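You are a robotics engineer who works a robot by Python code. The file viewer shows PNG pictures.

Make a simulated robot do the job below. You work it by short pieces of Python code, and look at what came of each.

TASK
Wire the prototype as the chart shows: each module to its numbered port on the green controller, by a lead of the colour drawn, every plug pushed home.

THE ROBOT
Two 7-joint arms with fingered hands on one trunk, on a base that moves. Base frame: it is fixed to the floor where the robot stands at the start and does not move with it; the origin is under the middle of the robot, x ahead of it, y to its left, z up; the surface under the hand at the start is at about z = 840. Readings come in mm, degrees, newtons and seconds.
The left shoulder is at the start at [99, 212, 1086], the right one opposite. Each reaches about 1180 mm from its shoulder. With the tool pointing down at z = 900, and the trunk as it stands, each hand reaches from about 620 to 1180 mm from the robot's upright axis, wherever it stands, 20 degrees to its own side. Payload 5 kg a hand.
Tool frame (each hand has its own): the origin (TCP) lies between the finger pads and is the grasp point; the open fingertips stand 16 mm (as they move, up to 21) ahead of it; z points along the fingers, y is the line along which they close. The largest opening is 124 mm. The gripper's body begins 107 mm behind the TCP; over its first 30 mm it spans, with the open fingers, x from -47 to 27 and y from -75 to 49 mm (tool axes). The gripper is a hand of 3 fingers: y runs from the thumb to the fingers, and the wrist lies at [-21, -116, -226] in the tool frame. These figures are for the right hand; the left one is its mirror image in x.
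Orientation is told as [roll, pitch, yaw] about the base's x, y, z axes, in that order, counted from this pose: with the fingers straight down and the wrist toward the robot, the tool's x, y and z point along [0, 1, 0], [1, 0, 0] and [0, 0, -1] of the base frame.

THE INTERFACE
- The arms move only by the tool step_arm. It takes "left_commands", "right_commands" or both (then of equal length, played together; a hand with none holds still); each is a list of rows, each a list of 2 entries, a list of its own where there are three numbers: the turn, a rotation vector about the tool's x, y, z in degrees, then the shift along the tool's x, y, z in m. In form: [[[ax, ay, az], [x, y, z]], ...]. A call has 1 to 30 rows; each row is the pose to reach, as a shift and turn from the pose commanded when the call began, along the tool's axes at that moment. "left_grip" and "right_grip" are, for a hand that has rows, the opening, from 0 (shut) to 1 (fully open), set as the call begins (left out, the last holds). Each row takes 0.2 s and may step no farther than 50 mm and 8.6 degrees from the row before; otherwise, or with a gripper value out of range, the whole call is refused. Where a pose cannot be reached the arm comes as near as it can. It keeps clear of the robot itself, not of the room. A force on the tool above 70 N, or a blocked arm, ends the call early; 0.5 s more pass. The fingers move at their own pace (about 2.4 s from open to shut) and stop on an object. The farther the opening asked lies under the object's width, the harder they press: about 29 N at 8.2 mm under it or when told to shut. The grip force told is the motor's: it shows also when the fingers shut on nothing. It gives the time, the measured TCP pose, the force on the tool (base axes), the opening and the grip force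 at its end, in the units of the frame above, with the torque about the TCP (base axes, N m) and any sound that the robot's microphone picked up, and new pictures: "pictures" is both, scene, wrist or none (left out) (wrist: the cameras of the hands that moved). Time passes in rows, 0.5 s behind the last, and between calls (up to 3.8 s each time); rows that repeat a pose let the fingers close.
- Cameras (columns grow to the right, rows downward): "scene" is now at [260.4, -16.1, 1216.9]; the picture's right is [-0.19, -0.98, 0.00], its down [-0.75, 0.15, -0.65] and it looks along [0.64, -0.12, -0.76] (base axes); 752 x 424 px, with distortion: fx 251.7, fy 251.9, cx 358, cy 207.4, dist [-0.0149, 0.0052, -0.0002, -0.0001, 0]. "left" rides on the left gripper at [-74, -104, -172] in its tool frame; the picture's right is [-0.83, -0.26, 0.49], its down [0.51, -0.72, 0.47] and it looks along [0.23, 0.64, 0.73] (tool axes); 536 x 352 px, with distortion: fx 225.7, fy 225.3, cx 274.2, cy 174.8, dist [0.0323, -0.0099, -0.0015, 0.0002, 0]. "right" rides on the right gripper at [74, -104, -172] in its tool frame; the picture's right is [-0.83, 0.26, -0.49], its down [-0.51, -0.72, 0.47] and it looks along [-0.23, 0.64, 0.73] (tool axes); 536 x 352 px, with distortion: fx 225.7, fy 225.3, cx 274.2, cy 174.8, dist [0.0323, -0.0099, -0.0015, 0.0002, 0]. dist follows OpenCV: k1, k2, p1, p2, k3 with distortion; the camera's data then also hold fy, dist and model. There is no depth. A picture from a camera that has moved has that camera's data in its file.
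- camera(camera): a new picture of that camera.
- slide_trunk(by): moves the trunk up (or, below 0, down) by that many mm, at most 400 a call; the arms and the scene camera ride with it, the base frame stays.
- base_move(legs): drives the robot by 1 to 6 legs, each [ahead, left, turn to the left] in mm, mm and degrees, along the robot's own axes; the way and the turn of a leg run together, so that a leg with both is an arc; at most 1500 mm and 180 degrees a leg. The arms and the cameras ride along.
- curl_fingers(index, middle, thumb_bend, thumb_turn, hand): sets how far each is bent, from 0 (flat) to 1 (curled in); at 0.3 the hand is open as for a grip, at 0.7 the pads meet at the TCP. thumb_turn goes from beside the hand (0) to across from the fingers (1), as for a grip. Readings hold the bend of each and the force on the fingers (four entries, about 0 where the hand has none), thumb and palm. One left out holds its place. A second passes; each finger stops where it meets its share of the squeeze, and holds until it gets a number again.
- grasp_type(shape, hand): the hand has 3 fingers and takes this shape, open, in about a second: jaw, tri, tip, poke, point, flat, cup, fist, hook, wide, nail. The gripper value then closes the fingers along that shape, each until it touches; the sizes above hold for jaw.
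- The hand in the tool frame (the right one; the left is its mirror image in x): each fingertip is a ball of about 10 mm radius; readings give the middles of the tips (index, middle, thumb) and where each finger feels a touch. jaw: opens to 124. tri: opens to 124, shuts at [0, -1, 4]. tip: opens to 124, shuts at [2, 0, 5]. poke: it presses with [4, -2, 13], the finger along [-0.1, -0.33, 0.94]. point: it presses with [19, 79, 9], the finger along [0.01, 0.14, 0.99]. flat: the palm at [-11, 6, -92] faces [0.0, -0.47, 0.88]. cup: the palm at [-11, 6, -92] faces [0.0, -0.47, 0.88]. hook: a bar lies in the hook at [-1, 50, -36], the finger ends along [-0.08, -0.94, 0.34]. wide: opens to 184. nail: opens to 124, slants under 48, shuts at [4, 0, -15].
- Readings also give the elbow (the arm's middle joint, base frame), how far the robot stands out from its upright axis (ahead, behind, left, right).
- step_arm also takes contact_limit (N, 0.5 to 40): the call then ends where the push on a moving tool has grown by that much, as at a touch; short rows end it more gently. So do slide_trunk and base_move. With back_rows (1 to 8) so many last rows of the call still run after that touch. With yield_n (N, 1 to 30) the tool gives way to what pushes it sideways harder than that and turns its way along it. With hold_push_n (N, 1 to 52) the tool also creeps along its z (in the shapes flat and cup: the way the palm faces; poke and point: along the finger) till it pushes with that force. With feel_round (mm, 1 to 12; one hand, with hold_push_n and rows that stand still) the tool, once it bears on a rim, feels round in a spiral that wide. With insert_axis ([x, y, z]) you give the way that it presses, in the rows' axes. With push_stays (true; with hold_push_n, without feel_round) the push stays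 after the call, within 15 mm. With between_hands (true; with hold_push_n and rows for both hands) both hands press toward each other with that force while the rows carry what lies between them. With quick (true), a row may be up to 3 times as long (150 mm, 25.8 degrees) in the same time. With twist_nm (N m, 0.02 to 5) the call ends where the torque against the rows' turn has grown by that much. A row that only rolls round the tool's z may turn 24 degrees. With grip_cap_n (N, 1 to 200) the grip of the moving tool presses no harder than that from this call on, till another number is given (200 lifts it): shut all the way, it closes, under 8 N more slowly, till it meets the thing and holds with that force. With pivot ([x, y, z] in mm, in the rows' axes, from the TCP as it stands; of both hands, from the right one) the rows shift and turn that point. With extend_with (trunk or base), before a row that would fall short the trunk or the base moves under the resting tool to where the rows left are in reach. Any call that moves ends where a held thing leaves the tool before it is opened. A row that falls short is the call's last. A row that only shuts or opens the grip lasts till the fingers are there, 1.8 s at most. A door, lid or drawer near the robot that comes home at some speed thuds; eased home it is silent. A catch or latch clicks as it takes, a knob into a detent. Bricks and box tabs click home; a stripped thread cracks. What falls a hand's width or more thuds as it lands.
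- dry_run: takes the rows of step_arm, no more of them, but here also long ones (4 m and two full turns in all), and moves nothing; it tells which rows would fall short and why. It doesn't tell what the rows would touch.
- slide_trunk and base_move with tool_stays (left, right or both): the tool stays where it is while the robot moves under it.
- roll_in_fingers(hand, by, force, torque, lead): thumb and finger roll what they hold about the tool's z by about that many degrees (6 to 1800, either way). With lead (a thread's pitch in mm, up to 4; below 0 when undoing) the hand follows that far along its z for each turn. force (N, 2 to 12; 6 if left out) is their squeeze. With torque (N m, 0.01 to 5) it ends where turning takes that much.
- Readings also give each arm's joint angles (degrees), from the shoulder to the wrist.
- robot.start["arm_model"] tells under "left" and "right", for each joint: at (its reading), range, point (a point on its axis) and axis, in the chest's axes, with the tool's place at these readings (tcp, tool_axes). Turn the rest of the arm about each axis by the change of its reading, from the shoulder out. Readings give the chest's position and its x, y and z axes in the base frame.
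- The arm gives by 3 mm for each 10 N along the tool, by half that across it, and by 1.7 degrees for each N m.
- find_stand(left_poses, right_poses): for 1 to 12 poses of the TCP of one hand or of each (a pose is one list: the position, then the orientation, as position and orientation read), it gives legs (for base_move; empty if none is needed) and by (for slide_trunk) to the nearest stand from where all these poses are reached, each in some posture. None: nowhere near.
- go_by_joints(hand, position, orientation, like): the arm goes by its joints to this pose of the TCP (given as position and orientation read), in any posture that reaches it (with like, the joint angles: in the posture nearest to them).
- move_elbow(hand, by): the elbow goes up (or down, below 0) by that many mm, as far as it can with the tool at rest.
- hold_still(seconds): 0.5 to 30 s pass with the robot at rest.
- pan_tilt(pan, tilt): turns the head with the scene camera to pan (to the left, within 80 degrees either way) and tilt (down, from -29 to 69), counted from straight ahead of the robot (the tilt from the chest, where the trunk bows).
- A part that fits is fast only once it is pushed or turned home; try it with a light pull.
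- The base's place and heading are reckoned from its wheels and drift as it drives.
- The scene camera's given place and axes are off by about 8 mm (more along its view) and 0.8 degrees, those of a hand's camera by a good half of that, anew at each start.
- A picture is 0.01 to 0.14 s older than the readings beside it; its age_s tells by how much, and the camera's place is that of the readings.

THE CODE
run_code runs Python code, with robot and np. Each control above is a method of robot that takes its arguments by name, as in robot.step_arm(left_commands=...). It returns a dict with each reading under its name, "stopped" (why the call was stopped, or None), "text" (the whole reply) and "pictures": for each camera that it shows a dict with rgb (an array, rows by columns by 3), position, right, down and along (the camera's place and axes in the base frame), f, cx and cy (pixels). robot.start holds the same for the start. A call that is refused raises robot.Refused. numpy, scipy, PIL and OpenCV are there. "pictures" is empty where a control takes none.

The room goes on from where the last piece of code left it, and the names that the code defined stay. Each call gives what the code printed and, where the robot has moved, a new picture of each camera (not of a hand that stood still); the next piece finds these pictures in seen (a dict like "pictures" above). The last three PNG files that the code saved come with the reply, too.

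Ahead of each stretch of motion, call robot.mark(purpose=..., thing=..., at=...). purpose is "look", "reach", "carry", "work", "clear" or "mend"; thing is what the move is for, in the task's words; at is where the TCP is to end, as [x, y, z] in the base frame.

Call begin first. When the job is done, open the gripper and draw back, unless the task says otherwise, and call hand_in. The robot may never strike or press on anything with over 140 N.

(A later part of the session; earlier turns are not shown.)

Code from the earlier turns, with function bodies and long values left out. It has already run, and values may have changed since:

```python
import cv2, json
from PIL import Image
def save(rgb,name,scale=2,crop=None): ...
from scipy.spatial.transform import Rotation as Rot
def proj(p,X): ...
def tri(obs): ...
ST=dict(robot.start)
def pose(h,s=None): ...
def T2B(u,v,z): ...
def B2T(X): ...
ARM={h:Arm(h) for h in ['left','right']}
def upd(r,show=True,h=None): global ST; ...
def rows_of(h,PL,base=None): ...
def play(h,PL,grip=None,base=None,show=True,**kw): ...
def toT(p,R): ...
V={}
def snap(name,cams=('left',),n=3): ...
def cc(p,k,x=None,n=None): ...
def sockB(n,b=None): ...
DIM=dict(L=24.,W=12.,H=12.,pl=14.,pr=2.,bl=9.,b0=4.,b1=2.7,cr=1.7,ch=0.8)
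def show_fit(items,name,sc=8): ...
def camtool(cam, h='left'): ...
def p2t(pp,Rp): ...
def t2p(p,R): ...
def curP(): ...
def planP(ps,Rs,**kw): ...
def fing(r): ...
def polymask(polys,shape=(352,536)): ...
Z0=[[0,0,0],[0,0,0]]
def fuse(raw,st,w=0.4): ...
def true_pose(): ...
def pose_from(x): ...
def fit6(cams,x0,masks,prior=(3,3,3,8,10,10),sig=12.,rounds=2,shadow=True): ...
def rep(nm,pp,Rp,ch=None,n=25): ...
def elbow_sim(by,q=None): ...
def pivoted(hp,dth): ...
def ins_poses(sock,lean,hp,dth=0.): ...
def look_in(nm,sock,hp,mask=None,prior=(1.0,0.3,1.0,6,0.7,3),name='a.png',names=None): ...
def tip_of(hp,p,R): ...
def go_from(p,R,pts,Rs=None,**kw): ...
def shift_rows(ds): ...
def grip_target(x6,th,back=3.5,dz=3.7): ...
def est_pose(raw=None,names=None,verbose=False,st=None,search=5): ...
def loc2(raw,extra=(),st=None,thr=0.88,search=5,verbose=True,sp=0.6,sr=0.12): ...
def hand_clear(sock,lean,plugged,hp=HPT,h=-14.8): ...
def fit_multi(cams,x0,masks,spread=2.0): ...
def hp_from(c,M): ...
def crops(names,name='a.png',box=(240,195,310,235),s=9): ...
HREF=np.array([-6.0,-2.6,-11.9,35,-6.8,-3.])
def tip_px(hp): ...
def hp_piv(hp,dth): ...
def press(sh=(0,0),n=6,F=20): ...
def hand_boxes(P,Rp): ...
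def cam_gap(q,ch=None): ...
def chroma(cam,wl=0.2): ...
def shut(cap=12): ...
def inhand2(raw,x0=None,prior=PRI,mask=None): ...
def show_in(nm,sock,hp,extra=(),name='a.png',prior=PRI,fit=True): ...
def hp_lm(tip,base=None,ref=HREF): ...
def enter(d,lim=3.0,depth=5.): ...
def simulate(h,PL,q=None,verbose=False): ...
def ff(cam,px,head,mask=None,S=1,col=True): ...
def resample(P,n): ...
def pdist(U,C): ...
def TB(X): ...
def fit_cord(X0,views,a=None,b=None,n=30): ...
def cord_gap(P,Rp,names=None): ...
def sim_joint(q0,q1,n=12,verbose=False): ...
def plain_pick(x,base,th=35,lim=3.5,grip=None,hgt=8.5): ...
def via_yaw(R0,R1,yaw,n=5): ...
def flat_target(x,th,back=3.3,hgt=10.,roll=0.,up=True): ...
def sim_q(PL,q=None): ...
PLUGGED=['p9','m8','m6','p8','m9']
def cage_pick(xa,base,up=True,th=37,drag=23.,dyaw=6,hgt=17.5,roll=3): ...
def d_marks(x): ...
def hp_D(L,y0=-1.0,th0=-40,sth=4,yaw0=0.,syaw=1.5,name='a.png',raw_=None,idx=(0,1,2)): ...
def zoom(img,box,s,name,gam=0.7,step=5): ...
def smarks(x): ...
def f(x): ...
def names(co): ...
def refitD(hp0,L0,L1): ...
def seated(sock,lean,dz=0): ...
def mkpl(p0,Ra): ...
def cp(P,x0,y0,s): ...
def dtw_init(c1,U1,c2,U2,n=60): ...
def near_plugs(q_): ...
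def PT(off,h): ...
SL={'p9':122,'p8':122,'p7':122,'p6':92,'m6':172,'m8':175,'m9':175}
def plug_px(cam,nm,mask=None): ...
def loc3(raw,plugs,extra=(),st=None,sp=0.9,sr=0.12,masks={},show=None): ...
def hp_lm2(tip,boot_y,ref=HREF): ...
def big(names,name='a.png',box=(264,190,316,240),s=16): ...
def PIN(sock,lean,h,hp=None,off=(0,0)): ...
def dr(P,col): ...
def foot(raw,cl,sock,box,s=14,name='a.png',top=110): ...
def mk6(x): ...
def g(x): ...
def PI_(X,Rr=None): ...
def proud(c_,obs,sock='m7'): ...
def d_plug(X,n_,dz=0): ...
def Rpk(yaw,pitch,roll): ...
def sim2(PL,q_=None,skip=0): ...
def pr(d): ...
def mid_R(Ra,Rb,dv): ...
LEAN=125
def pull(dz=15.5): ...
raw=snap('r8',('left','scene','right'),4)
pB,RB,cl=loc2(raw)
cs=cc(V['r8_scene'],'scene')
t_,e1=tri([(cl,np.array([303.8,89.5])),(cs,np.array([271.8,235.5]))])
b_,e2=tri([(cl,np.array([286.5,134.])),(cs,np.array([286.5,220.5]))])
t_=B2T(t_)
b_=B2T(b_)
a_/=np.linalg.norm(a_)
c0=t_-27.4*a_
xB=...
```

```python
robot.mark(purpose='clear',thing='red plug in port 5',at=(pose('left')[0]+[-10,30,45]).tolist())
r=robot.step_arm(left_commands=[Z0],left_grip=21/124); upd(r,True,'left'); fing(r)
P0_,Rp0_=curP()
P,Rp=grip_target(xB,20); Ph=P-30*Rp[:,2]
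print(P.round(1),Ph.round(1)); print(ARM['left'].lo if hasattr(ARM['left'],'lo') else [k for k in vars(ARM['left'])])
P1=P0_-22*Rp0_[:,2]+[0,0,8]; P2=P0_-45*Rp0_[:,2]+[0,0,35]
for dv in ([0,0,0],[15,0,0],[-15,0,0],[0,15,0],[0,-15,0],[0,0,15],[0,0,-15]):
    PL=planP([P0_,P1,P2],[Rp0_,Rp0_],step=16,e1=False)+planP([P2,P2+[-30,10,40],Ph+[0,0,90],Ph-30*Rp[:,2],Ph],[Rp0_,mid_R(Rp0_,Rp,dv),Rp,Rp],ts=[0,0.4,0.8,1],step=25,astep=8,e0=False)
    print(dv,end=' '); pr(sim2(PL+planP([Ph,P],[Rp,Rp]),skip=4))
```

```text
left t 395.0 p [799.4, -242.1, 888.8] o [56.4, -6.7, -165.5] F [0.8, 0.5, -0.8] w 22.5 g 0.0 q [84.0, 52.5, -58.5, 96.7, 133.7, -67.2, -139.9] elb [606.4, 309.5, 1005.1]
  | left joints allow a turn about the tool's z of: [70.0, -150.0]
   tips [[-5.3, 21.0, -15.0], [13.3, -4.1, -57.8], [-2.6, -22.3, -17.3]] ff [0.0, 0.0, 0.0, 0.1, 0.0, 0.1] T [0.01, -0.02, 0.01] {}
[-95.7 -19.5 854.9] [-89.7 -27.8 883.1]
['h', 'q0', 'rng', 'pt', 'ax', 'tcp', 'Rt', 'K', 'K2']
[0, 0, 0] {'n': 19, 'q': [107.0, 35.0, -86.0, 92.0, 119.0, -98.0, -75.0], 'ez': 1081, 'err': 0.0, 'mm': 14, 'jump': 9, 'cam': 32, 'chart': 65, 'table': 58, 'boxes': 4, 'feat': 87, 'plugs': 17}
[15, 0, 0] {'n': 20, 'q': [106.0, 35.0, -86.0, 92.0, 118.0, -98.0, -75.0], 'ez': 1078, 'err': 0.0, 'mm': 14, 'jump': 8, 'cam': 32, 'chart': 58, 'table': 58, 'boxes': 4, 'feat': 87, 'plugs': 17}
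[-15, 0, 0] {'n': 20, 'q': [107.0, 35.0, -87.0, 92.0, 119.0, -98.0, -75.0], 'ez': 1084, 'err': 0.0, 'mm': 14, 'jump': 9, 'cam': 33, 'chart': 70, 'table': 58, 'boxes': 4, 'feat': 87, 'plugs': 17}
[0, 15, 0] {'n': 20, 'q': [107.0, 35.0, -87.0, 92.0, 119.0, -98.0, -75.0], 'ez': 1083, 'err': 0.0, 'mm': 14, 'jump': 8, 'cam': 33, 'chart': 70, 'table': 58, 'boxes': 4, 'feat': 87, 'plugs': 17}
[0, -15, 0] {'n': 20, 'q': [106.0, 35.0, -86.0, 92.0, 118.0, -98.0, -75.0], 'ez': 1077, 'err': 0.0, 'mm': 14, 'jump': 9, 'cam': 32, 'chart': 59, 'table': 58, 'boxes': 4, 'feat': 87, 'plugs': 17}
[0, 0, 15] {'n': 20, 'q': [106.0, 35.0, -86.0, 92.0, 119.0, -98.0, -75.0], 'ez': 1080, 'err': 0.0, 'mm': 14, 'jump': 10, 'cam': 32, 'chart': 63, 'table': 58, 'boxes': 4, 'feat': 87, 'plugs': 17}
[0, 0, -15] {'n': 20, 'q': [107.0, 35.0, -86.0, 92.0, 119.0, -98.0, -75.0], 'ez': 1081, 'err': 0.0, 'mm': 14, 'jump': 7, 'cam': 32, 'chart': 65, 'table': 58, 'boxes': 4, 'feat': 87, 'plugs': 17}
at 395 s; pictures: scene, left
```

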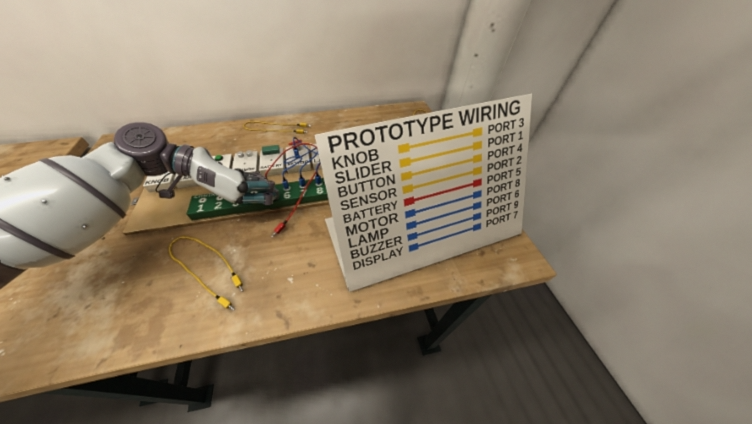

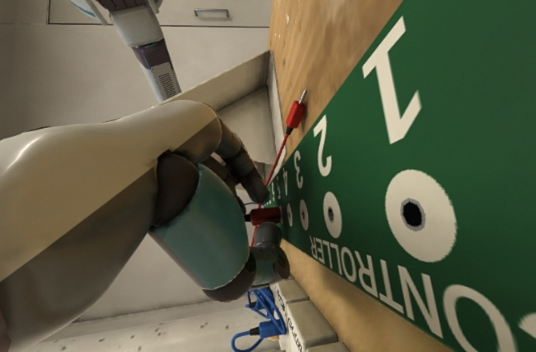

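```python
PL=planP([P0_,P1,P2],[Rp0_,Rp0_],step=16,e1=False)+planP([P2,P2+[-30,10,40],Ph+[0,0,90],Ph-30*Rp[:,2],Ph],[Rp0_,mid_R(Rp0_,Rp,[0,5,-5]),Rp,Rp],ts=[0,0.4,0.8,1],step=25,astep=8,e0=False)
bs=true_pose()
dr_=robot.dry_run(left_commands=rows_of('left',PL+planP([Ph,P],[Rp,Rp]),bs)); print(dr_['text'])
if 'short' not in dr_['text'] or 'no row' in dr_['text'].lower():
    robot.mark(purpose='reach',thing='red lead, second plug',at=T2B(*p2t(P,Rp)[0]).tolist())
    r=play('left',PL,base=bs); fing(r)
    raw=snap('r9',('left','scene'),4); pB,RB,cl=loc2(raw)
    save(raw['rgb'],'a.png',2); zoom(raw,(240,185,330,255),12,'b.png',gam=0.8); zoom(V['r9_scene'],(220,110,340,250),7,'c.png',gam=0.7,step=10)
```

```text
every row is in reach
left fingertips at the last pose, as now bent (base frame): [[680.0, -227.0, 857.0], [717.0, -247.0, 891.0], [721.0, -214.0, 857.0]]
left t 399.1 p [702.2, -228.3, 867.3] o [-19.7, -1.3, -158.3] F [0.4, -0.6, -0.4] w 22.7 g 0.1 q [107.9, 33.8, -84.7, 91.3, 120.1, -99.6, -73.6] elb [703.3, 141.5, 1091.7]
  | left joints allow a turn about the tool's z of: [100.0, -250.0]
   tips [[-5.3, 21.0, -15.0], [12.0, -4.5, -57.3], [-2.6, -20.7, -15.6]] ff [0.0, 0.1, 0.0, 0.0, 0.1, 0.0] T [-0.02, 0.04, -0.01] {}
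no sockets
at 399 s; pictures: scene, left, a.png, b.png, c.png
```

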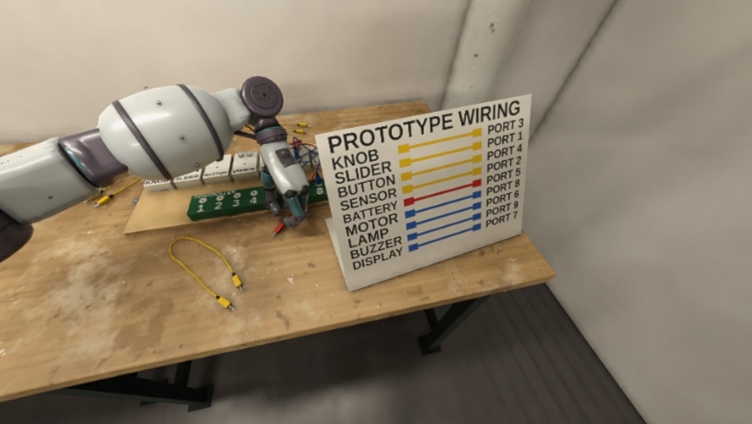

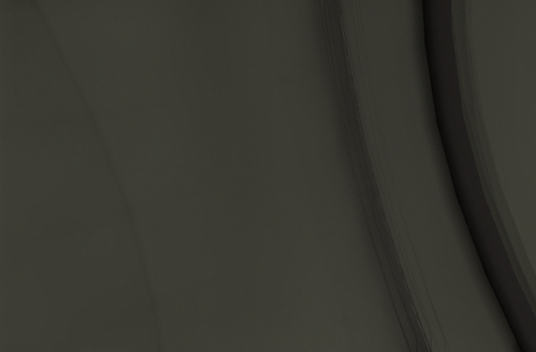

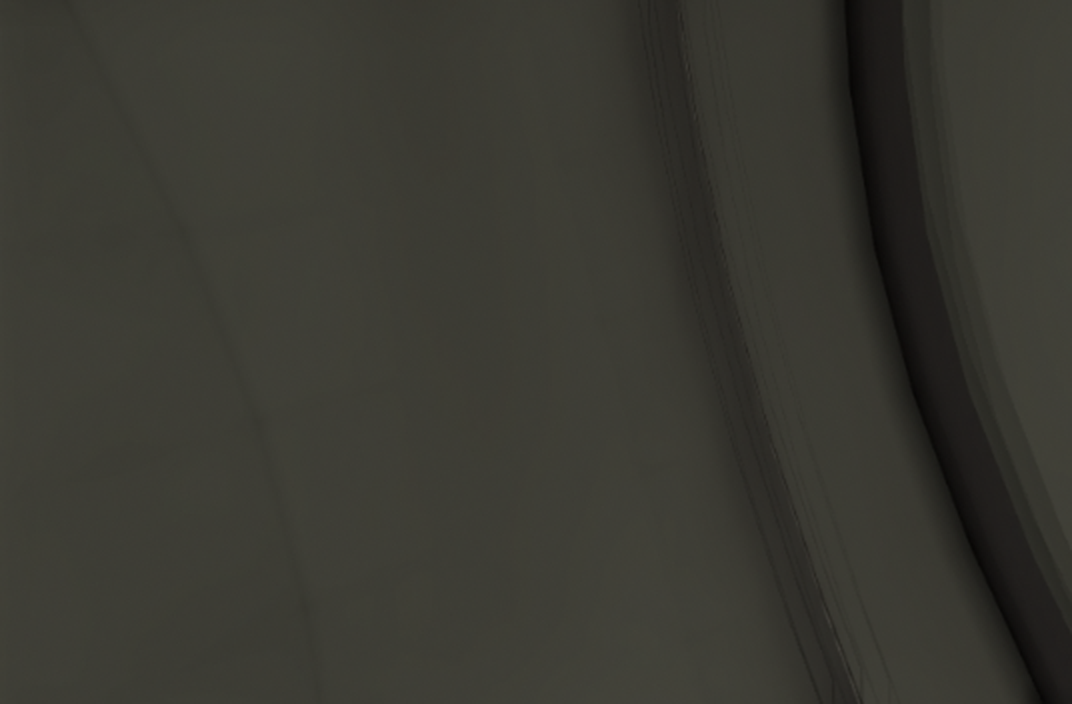

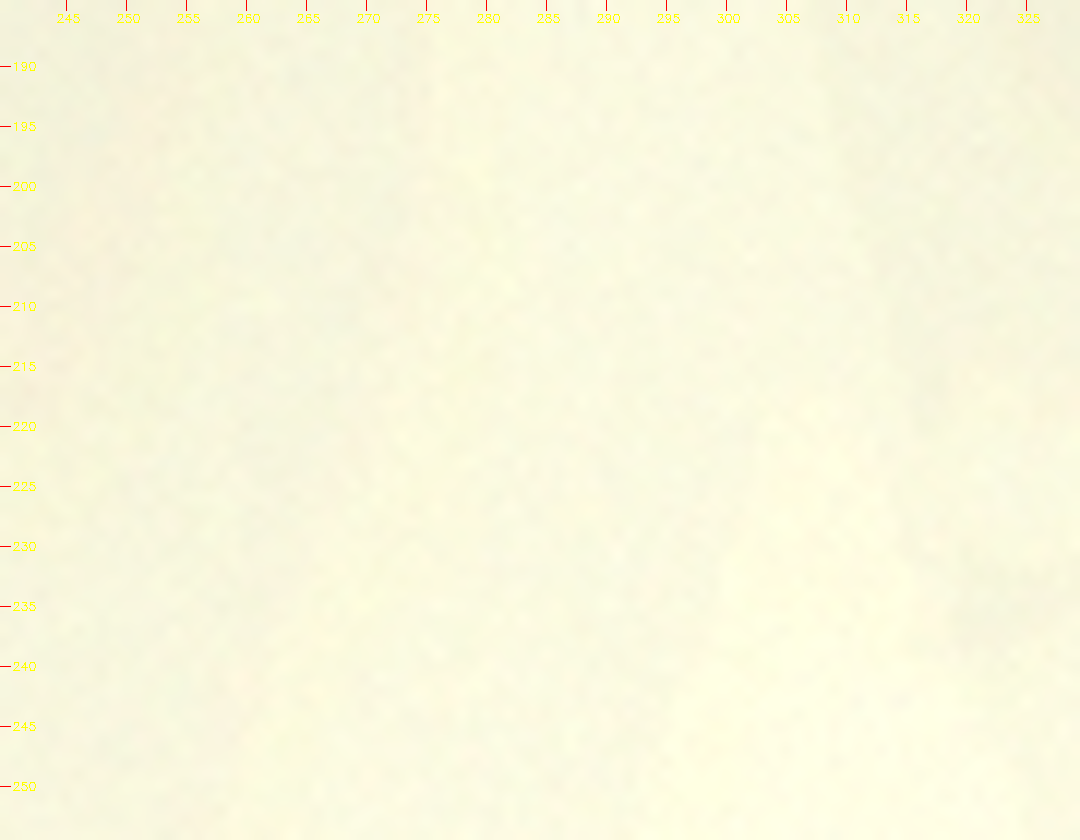

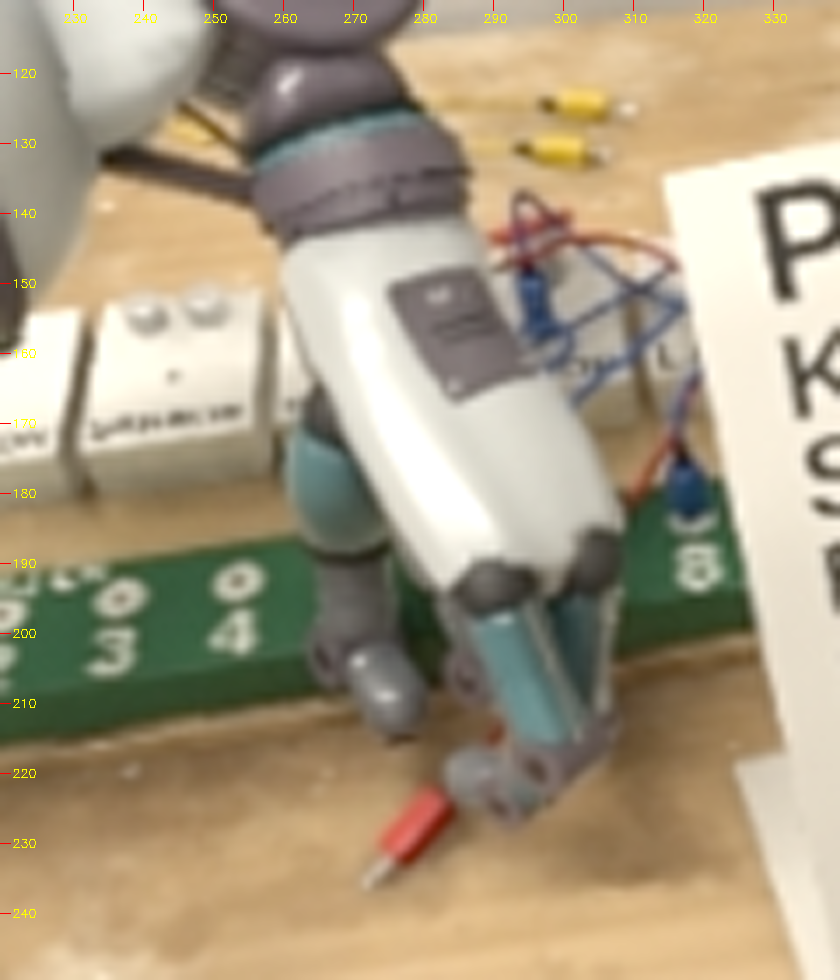

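```python
cs=cc(V['r9_scene'],'scene')
x2=fit6([chroma(cs)],xB,[polymask([[(283,205),(283,224),(287,228),(310,228),(310,205)]],(424,752))],prior=(2,2,0.3,3,1,3)); print((x2-xB).round(1))
P,Rp=grip_target(x2,20,back=3.8); bs=true_pose(); P0_,Rp0_=t2p(*toT(*bs))
PL=planP([P0_,P-10*Rp[:,2],P],[Rp0_,Rp,Rp],step=10)
r=play('left',PL,base=bs,contact_limit=3.5); fing(r)
raw=snap('r10',('scene',),4); cs=cc(raw,'scene')
im=zoom(raw,(250,195,310,250),16,None,gam=0.7)
pB,RB=true_pose()
for t_ in np.array(ST['left_fingertips']):
    uv=(proj(cs,[pB+RB@t_])[0]-[250,195]+.5)*16; cv2.circle(im,tuple(uv.astype(int)),4,(0,255,0),-1)
Image.fromarray(im).save('a.png'); print((curP()[0]-P).round(1))
```

```text
[ 0.2  0.8 -0.   3.2 -0.  -1.8]
left t 401.0 p [702.3, -221.2, 846.4] o [-19.9, -0.6, -154.9] F [-2.7, 0.3, 0.6] w 22.1 g 0.1 q [106.8, 35.4, -85.7, 92.0, 118.9, -96.7, -72.3] elb [700.3, 158.7, 1084.0]
STOPPED: stopped in row 5 (left hand): the force on the tool changed by as much as was asked; the commanded pose now lies on the row's line, as far along as the tool got
  | left joints allow a turn about the tool's z of: [100.0, -250.0] | stopped in row 5 (left hand): the force on the tool changed by as much as was asked; the commanded pose now lies on the row's line, as far along as the tool got
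   tips [[-5.3, 21.0, -15.0], [12.0, -4.5, -57.3], [-3.4, -20.9, -17.6]] ff [0.0, 0.1, 0.0, 0.1, 1.4, 0.0] T [-0.02, -0.09, 0.02] {'left_touch': [None, None, [10.1, -56.6, -38.1]]}
[ 1.9 -2.   7.6]
at 401 s; pictures: scene, left, a.png
```

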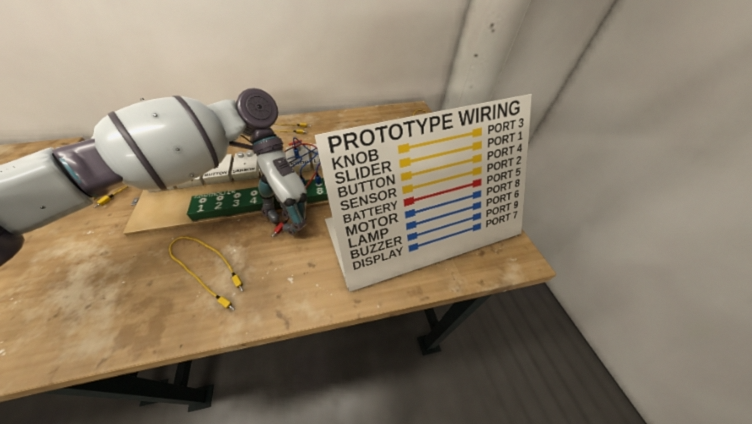

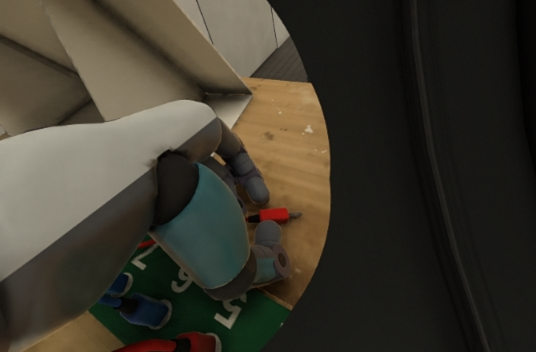

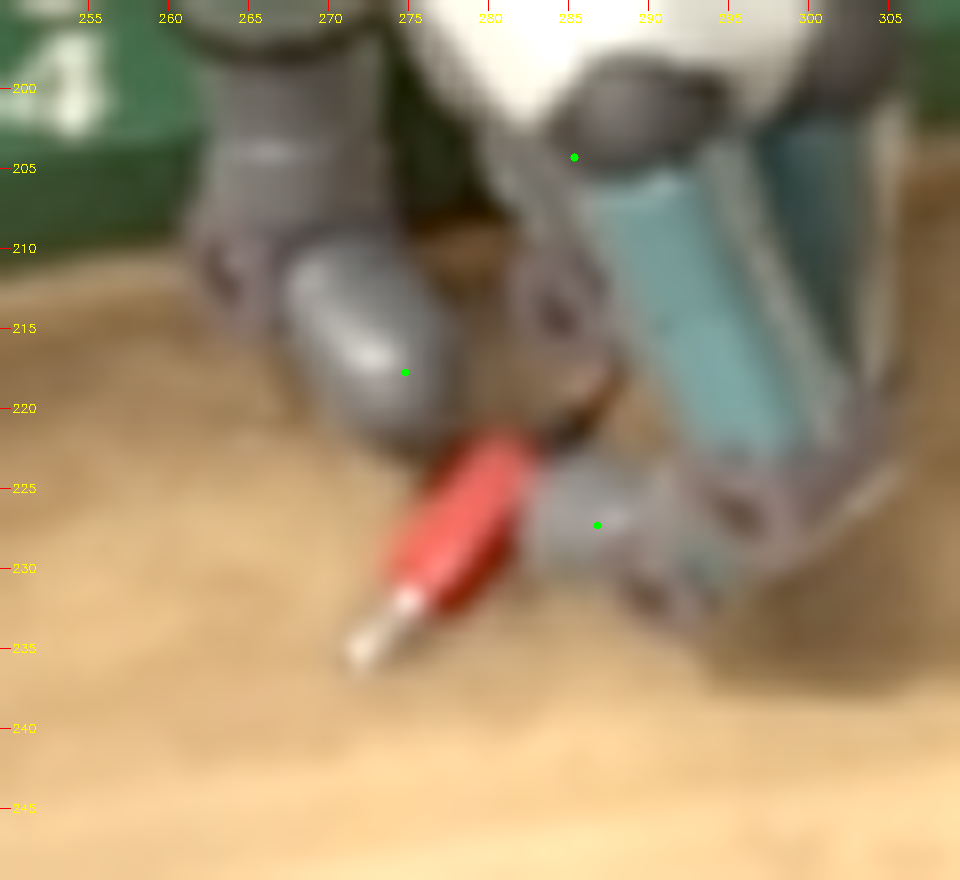

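```python
raw=snap('r10',('left',),4); cl=cc(fuse(raw,ST),'left'); pB,RB=camtool(fuse(raw,ST)); pB,RB,cl=loc2(raw)
mk=polymask([[(255,221),(277,221),(285,236),(285,250),(296,262),(296,300),(240,300),(240,221)],[(240,180),(272,180),(272,200),(262,206),(246,206),(246,226),(240,226)]])
x3=fit6([chroma(cl)],x2,[mk],prior=(2,2,0.5,4,2,10)); print(x3.round(1),x2.round(1))
show_fit([(cl,*pose_from(x3),DIM)],'a.png')
p,R=toT(pB,RB); print((p+R@[10.1,-56.6,-38.1]).round(1))
P,Rp=grip_target(x3,20,back=3.8); P0_,Rp0_=t2p(p,R); print((Rp0_.T@(P-P0_)).round(1),np.degrees(Rot.from_matrix(Rp0_.T@Rp).as_rotvec()).round(1))
p2,R2=p2t(P,Rp); print((p2+R2@[10.1,-56.6,-38.1]).round(1))
```

```text
no sockets
[-99.3 -17.2 850.6 126.8 -15.6   7. ] [-98.3 -15.  850.5 129.2 -14.9   2.7]
[-38.3   1.8 878.3]
[0.9 2.8 7.6] [ 0.1 -0.1  2.6]
[-4.04e+01 -8.00e-01  8.70e+02]
at 401 s; pictures: a.png
```

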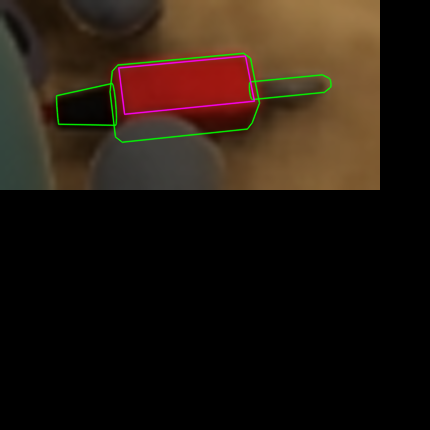

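```python
P=P+0.8*Rp[:,1]
PL=planP([P0_,P-7*Rp[:,2]],[Rp0_,Rp],step=10,nmin=1)+planP([P-7*Rp[:,2],P],[Rp,Rp],step=5)
r=play('left',PL,18/124,base=(pB,RB),contact_limit=4); fing(r)
raw=snap('r11',('left',),4); zoom(raw,(235,170,335,250),11,'a.png',gam=0.8)
```

```text
left t 402.4 p [697.9, -219.7, 841.1] o [-20.3, -1.6, -157.3] F [-3.7, 0.9, -0.5] w 18.0 g 0.1 q [106.1, 34.7, -85.7, 91.5, 119.0, -98.0, -74.0] elb [699.5, 155.5, 1078.8]
STOPPED: stopped in row 3 (left hand): the force on the tool changed by as much as was asked; the commanded pose now lies on the row's line, as far along as the tool got
  | left joints allow a turn about the tool's z of: [100.0, -250.0] | stopped in row 3 (left hand): the force on the tool changed by as much as was asked; the commanded pose now lies on the row's line, as far along as the tool got
   tips [[-5.0, 19.4, -13.9], [13.4, -4.8, -56.6], [-3.4, -21.4, -16.0]] ff [0.0, 0.1, 0.0, 0.0, 3.6, 0.0] T [0.01, -0.17, 0.06] {'left_touch': [None, None, [9.5, -59.1, -45.1]]}
at 402 s; pictures: scene, left, a.png
```

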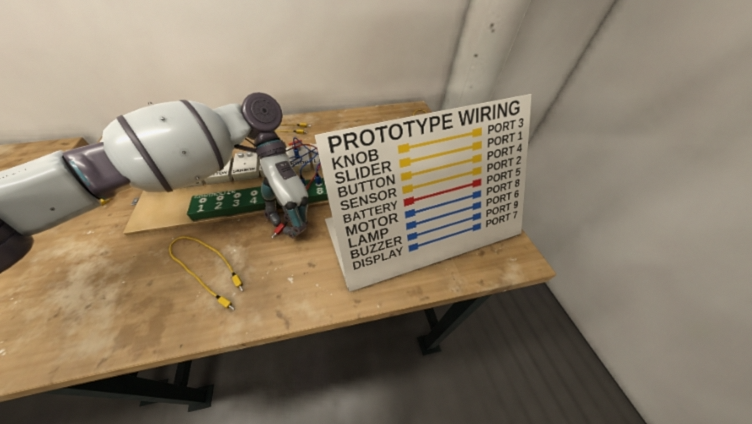

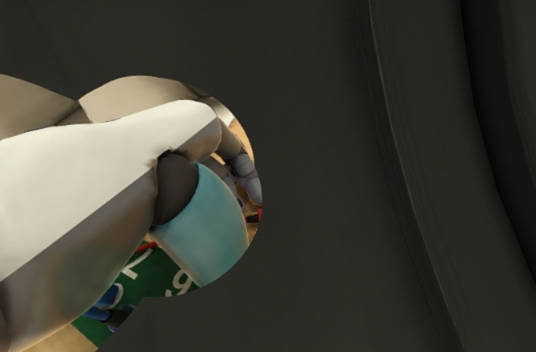

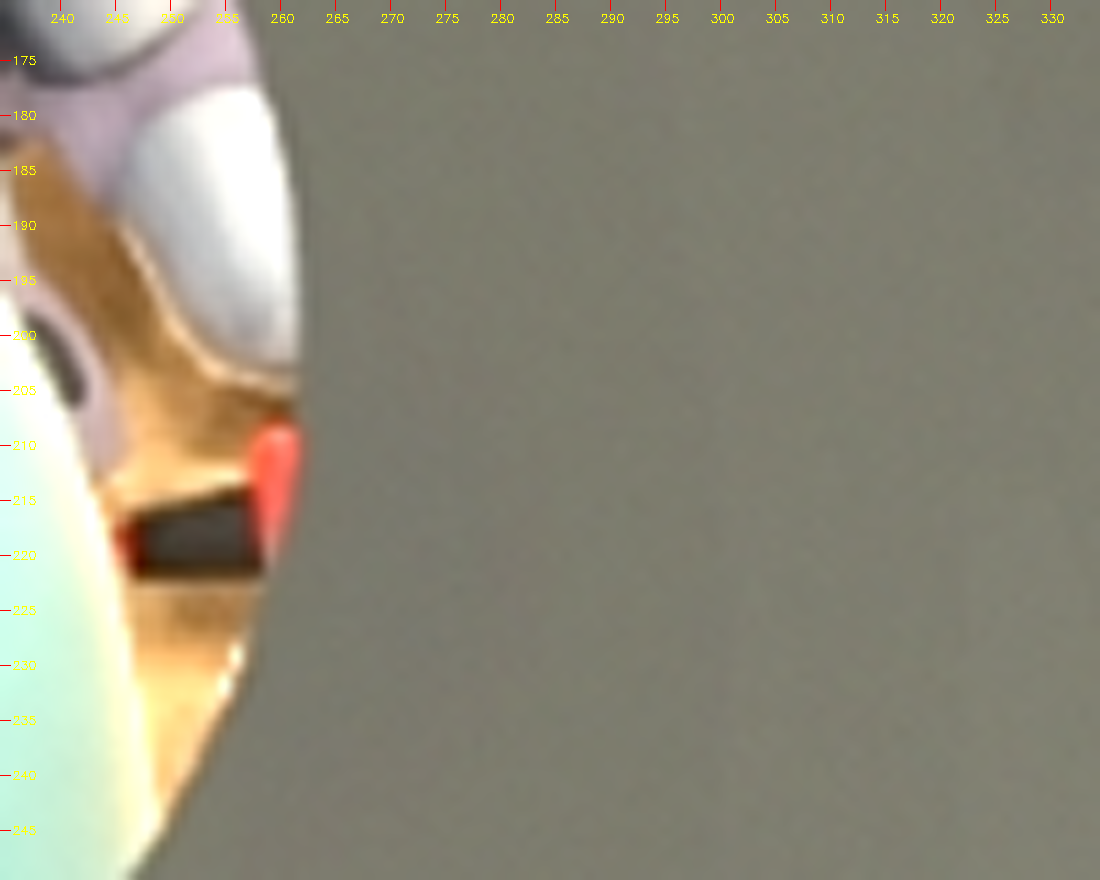

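```python
r=robot.step_arm(left_commands=[[[0,0,0],[-0.002,0.0012,0.0022]]]*4,left_grip=0,grip_cap_n=12); upd(r,True,'left'); fing(r)
raw=snap('r12',('left','scene'),4); zoom(raw,(235,170,335,250),11,'a.png',gam=0.8); zoom(V['r12_scene'],(250,195,310,250),14,'b.png',gam=0.7)
```

```text
left t 403.7 p [695.9, -217.9, 839.0] o [-20.4, -1.9, -157.2] F [-0.2, 0.3, 0.3] w 7.3 g 12.0 q [105.9, 34.9, -85.6, 91.7, 119.1, -98.1, -74.1] elb [699.9, 153.6, 1078.1]
  | left joints allow a turn about the tool's z of: [100.0, -250.0]
   tips [[-5.5, 12.1, -15.1], [13.0, -3.7, -63.4], [-3.4, -14.9, -17.5]] ff [9.6, 0.1, 0.0, 0.0, 9.7, 0.0] T [-0.02, -0.03, -0.01] {'left_touch': [[-3.8, 5.5, -12.8], None, [-2.8, -7.2, -14.5]]}
at 404 s; pictures: scene, left, a.png, b.png
```

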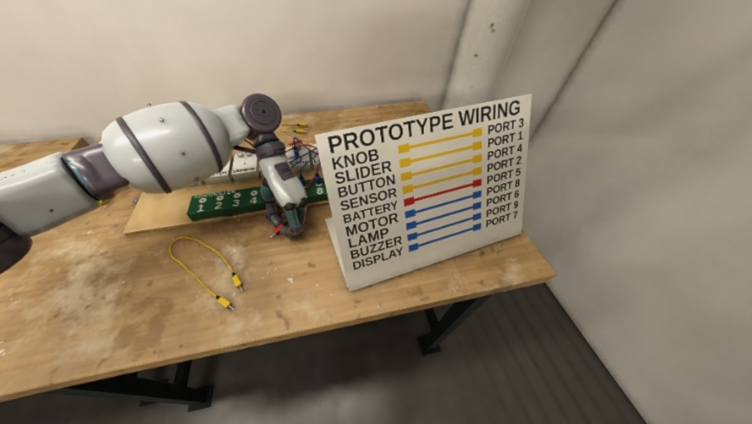

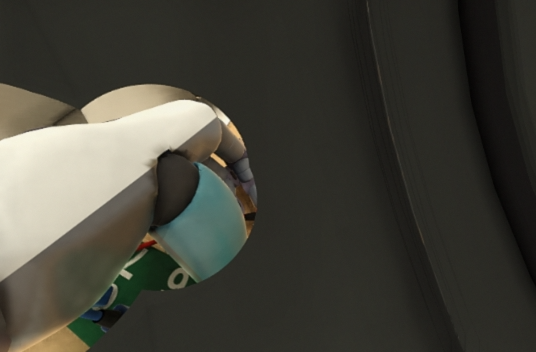

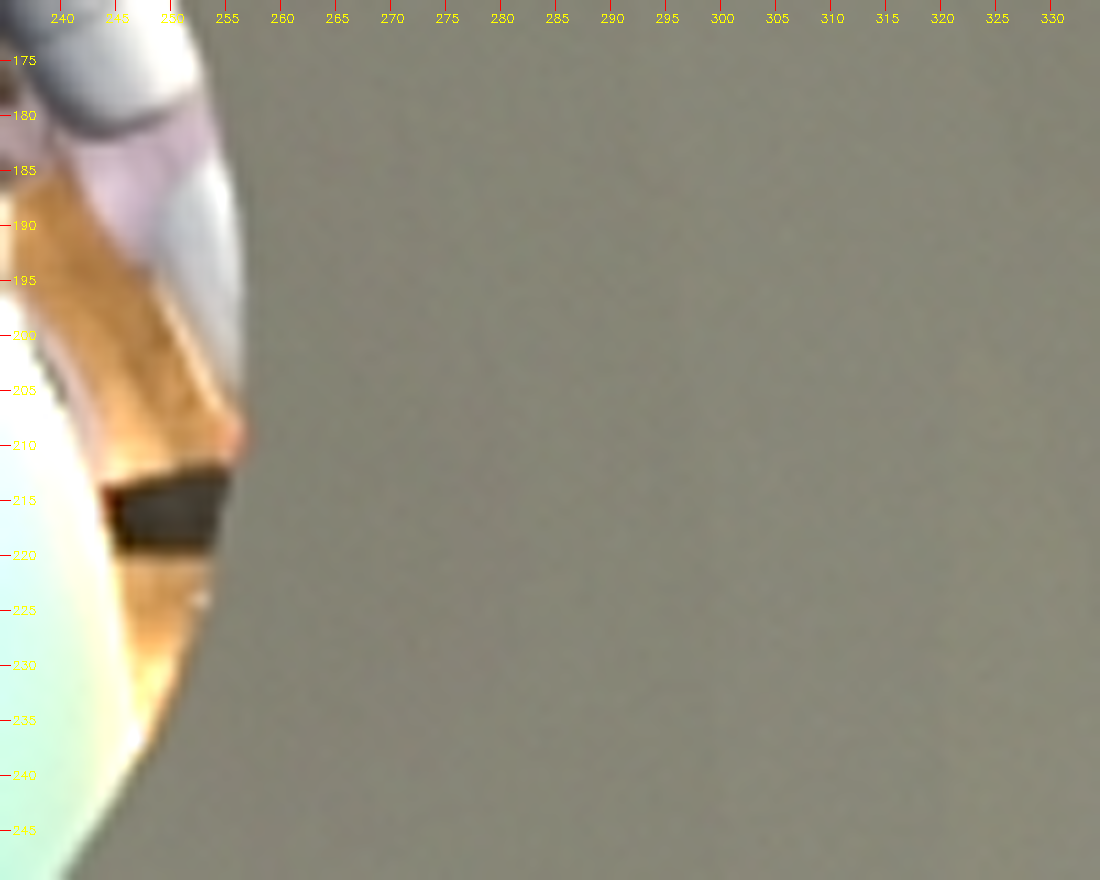

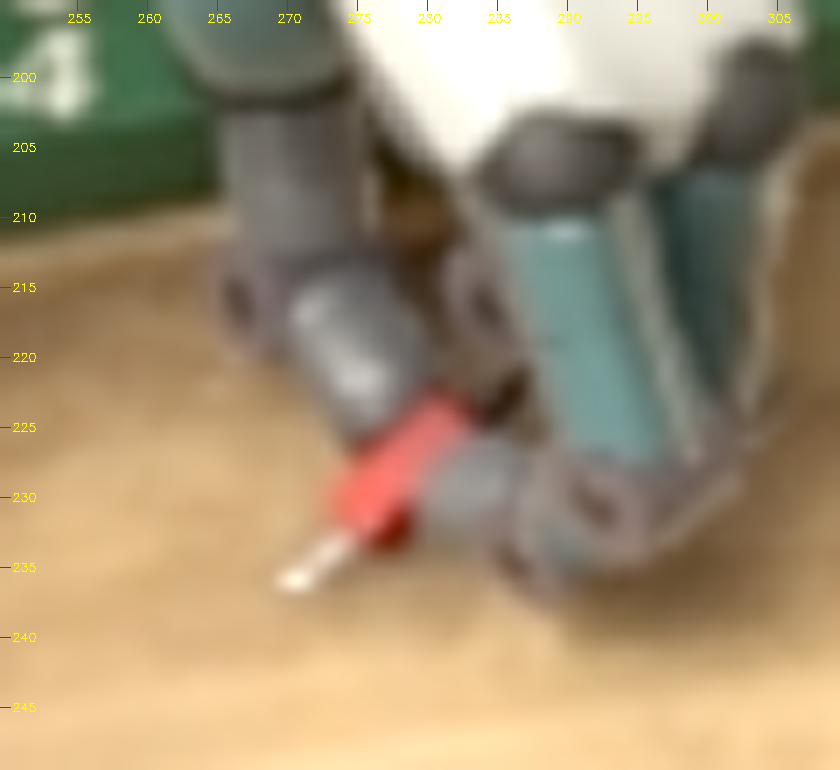

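```python
P0_,Rp0_=curP()
for LEAN in (160,168,175):
    Pf,Rf=PIN('m5',LEAN,20,HREF)
    for dv in ([0,0,0],[0,20,0],[20,0,0],[-20,0,0]):
        PL=planP([P0_,P0_+[-22,0,40],P0_+[-15,-10,190],[30,-35,1060],Pf+[-8,-8,70],Pf],[Rp0_,Rp0_,mid_R(Rp0_,Rf,dv),Rf,Rf],ts=[0,0.14,0.5,0.88,1],step=26,astep=8)
        print(LEAN,dv,end=' '); pr(sim2(PL+planP([Pf,Pf-[0,0,38]],[Rf,Rf]),skip=3))
    print(hand_clear('m5',LEAN,[n_ for n_ in PLUGGED],HREF))
```

```text
160 [0, 0, 0] {'n': 22, 'q': [85.0, 50.0, -60.0, 97.0, 113.0, -37.0, -111.0], 'ez': 1005, 'err': 0.0, 'mm': 16, 'jump': 7, 'cam': 43, 'chart': 38, 'table': 51, 'boxes': 1, 'feat': 9, 'plugs': 27}
160 [0, 20, 0] {'n': 23, 'q': [86.0, 51.0, -60.0, 97.0, 114.0, -37.0, -112.0], 'ez': 1008, 'err': 0.0, 'mm': 16, 'jump': 7, 'cam': 41, 'chart': 41, 'table': 51, 'boxes': 1, 'feat': 9, 'plugs': 27}
160 [20, 0, 0] {'n': 23, 'q': [85.0, 50.0, -60.0, 97.0, 113.0, -38.0, -111.0], 'ez': 1005, 'err': 0.0, 'mm': 16, 'jump': 7, 'cam': 41, 'chart': 23, 'table': 51, 'boxes': 1, 'feat': 9, 'plugs': 27}
160 [-20, 0, 0] {'n': 22, 'q': [86.0, 51.0, -61.0, 97.0, 114.0, -37.0, -112.0], 'ez': 1009, 'err': 0.0, 'mm': 16, 'jump': 5, 'cam': 45, 'chart': 50, 'table': 51, 'boxes': 1, 'feat': 9, 'plugs': 27}
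(28, 'm6', np.int64(2))
168 [0, 0, 0] {'n': 22, 'q': [88.0, 53.0, -65.0, 101.0, 102.0, -28.0, -96.0], 'ez': 1022, 'err': 0.0, 'mm': 16, 'jump': 8, 'cam': 44, 'chart': 36, 'table': 51, 'boxes': 1, 'feat': 14, 'plugs': 24}
168 [0, 20, 0] {'n': 23, 'q': [88.0, 53.0, -66.0, 101.0, 102.0, -27.0, -96.0], 'ez': 1025, 'err': 0.0, 'mm': 16, 'jump': 8, 'cam': 42, 'chart': 39, 'table': 51, 'boxes': 1, 'feat': 14, 'plugs': 24}
168 [20, 0, 0] {'n': 23, 'q': [88.0, 53.0, -65.0, 101.0, 102.0, -28.0, -96.0], 'ez': 1022, 'err': 0.0, 'mm': 16, 'jump': 9, 'cam': 42, 'chart': 20, 'table': 51, 'boxes': 1, 'feat': 14, 'plugs': 24}
168 [-20, 0, 0] {'n': 22, 'q': [88.0, 53.0, -66.0, 101.0, 102.0, -27.0, -96.0], 'ez': 1026, 'err': 0.0, 'mm': 16, 'jump': 6, 'cam': 46, 'chart': 49, 'table': 51, 'boxes': 1, 'feat': 14, 'plugs': 24}
(24, 'm6', np.int64(2))
175 [0, 0, 0] {'n': 22, 'q': [92.0, 54.0, -72.0, 105.0, 83.0, -21.0, -73.0], 'ez': 1043, 'err': 0.0, 'mm': 16, 'jump': 8, 'cam': 45, 'chart': 34, 'table': 51, 'boxes': 1, 'feat': 16, 'plugs': 21}
175 [0, 20, 0] {'n': 23, 'q': [93.0, 54.0, -74.0, 105.0, 83.0, -20.0, -73.0], 'ez': 1049, 'err': 0.0, 'mm': 16, 'jump': 9, 'cam': 43, 'chart': 38, 'table': 51, 'boxes': 1, 'feat': 16, 'plugs': 21}
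175 [20, 0, 0] {'n': 23, 'q': [92.0, 54.0, -72.0, 105.0, 83.0, -21.0, -73.0], 'ez': 1044, 'err': 0.0, 'mm': 16, 'jump': 9, 'cam': 43, 'chart': 19, 'table': 51, 'boxes': 1, 'feat': 16, 'plugs': 21}
175 [-20, 0, 0] {'n': 23, 'q': [93.0, 54.0, -73.0, 105.0, 83.0, -21.0, -73.0], 'ez': 1047, 'err': 0.0, 'mm': 16, 'jump': 9, 'cam': 45, 'chart': 47, 'table': 51, 'boxes': 1, 'feat': 16, 'plugs': 21}
(21, 'm6', np.int64(2))
at 404 s; pictures: none, as the robot has not moved
```

```python
LEAN=165; Pf,Rf=PIN('m5',LEAN,20,HREF)
PL=planP([P0_,P0_+[-22,0,40],P0_+[-15,-10,190],[30,-35,1060],Pf+[-8,-8,70],Pf],[Rp0_,Rp0_,mid_R(Rp0_,Rf,[-20,0,0]),Rf,Rf],ts=[0,0.14,0.5,0.88,1],step=24,astep=8)
pr(sim2(PL)); print([t2p(*toT(*x))[0].round().tolist() for x in PL[:6]])
robot.mark(purpose='carry',thing='red lead, second plug to the BATTERY',at=T2B(*p2t(*PIN('m5',LEAN,-14.8,HREF))[0]).tolist())
r=play('left',PL,base=true_pose()); fing(r)
raw=snap('r13',('left','right','scene'),4)
save(raw['rgb'],'a.png',2); zoom(raw,(240,180,350,250),11,'b.png',gam=0.7); zoom(V['r13_right'],(60,130,210,250),8,'c.png',gam=0.7,step=10)
```

```text
{'n': 22, 'q': [90.0, 53.0, -64.0, 101.0, 106.0, -32.0, -99.0], 'ez': 1036, 'err': 0.0, 'mm': 15, 'jump': 5, 'cam': 36, 'chart': 48, 'table': 69, 'boxes': 18, 'feat': 31, 'plugs': 30}
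[[-105.0, -20.0, 866.0], [-112.0, -21.0, 888.0], [-116.0, -22.0, 911.0], [-118.0, -23.0, 934.0], [-119.0, -24.0, 957.0], [-118.0, -26.0, 981.0]]
left t 408.4 p [922.6, -275.7, 925.1] o [55.2, -7.1, -126.2] F [0.0, 0.6, 0.1] w 6.7 g 11.7 q [89.2, 52.7, -62.5, 101.0, 106.8, -33.1, -99.8] elb [619.8, 305.3, 1031.8]
  | left joints allow a turn about the tool's z of: [210.0, -130.0]
   tips [[-5.5, 12.1, -15.1], [11.8, -2.8, -71.2], [-3.4, -14.9, -17.5]] ff [9.5, 0.1, 0.0, 0.0, 9.6, 0.1] T [-0.01, -0.03, 0.03] {'left_touch': [[-3.8, 4.6, -13.2], None, [-3.2, -7.4, -15.0]]}
at 408 s; pictures: scene, left, a.png, b.png, c.png
```

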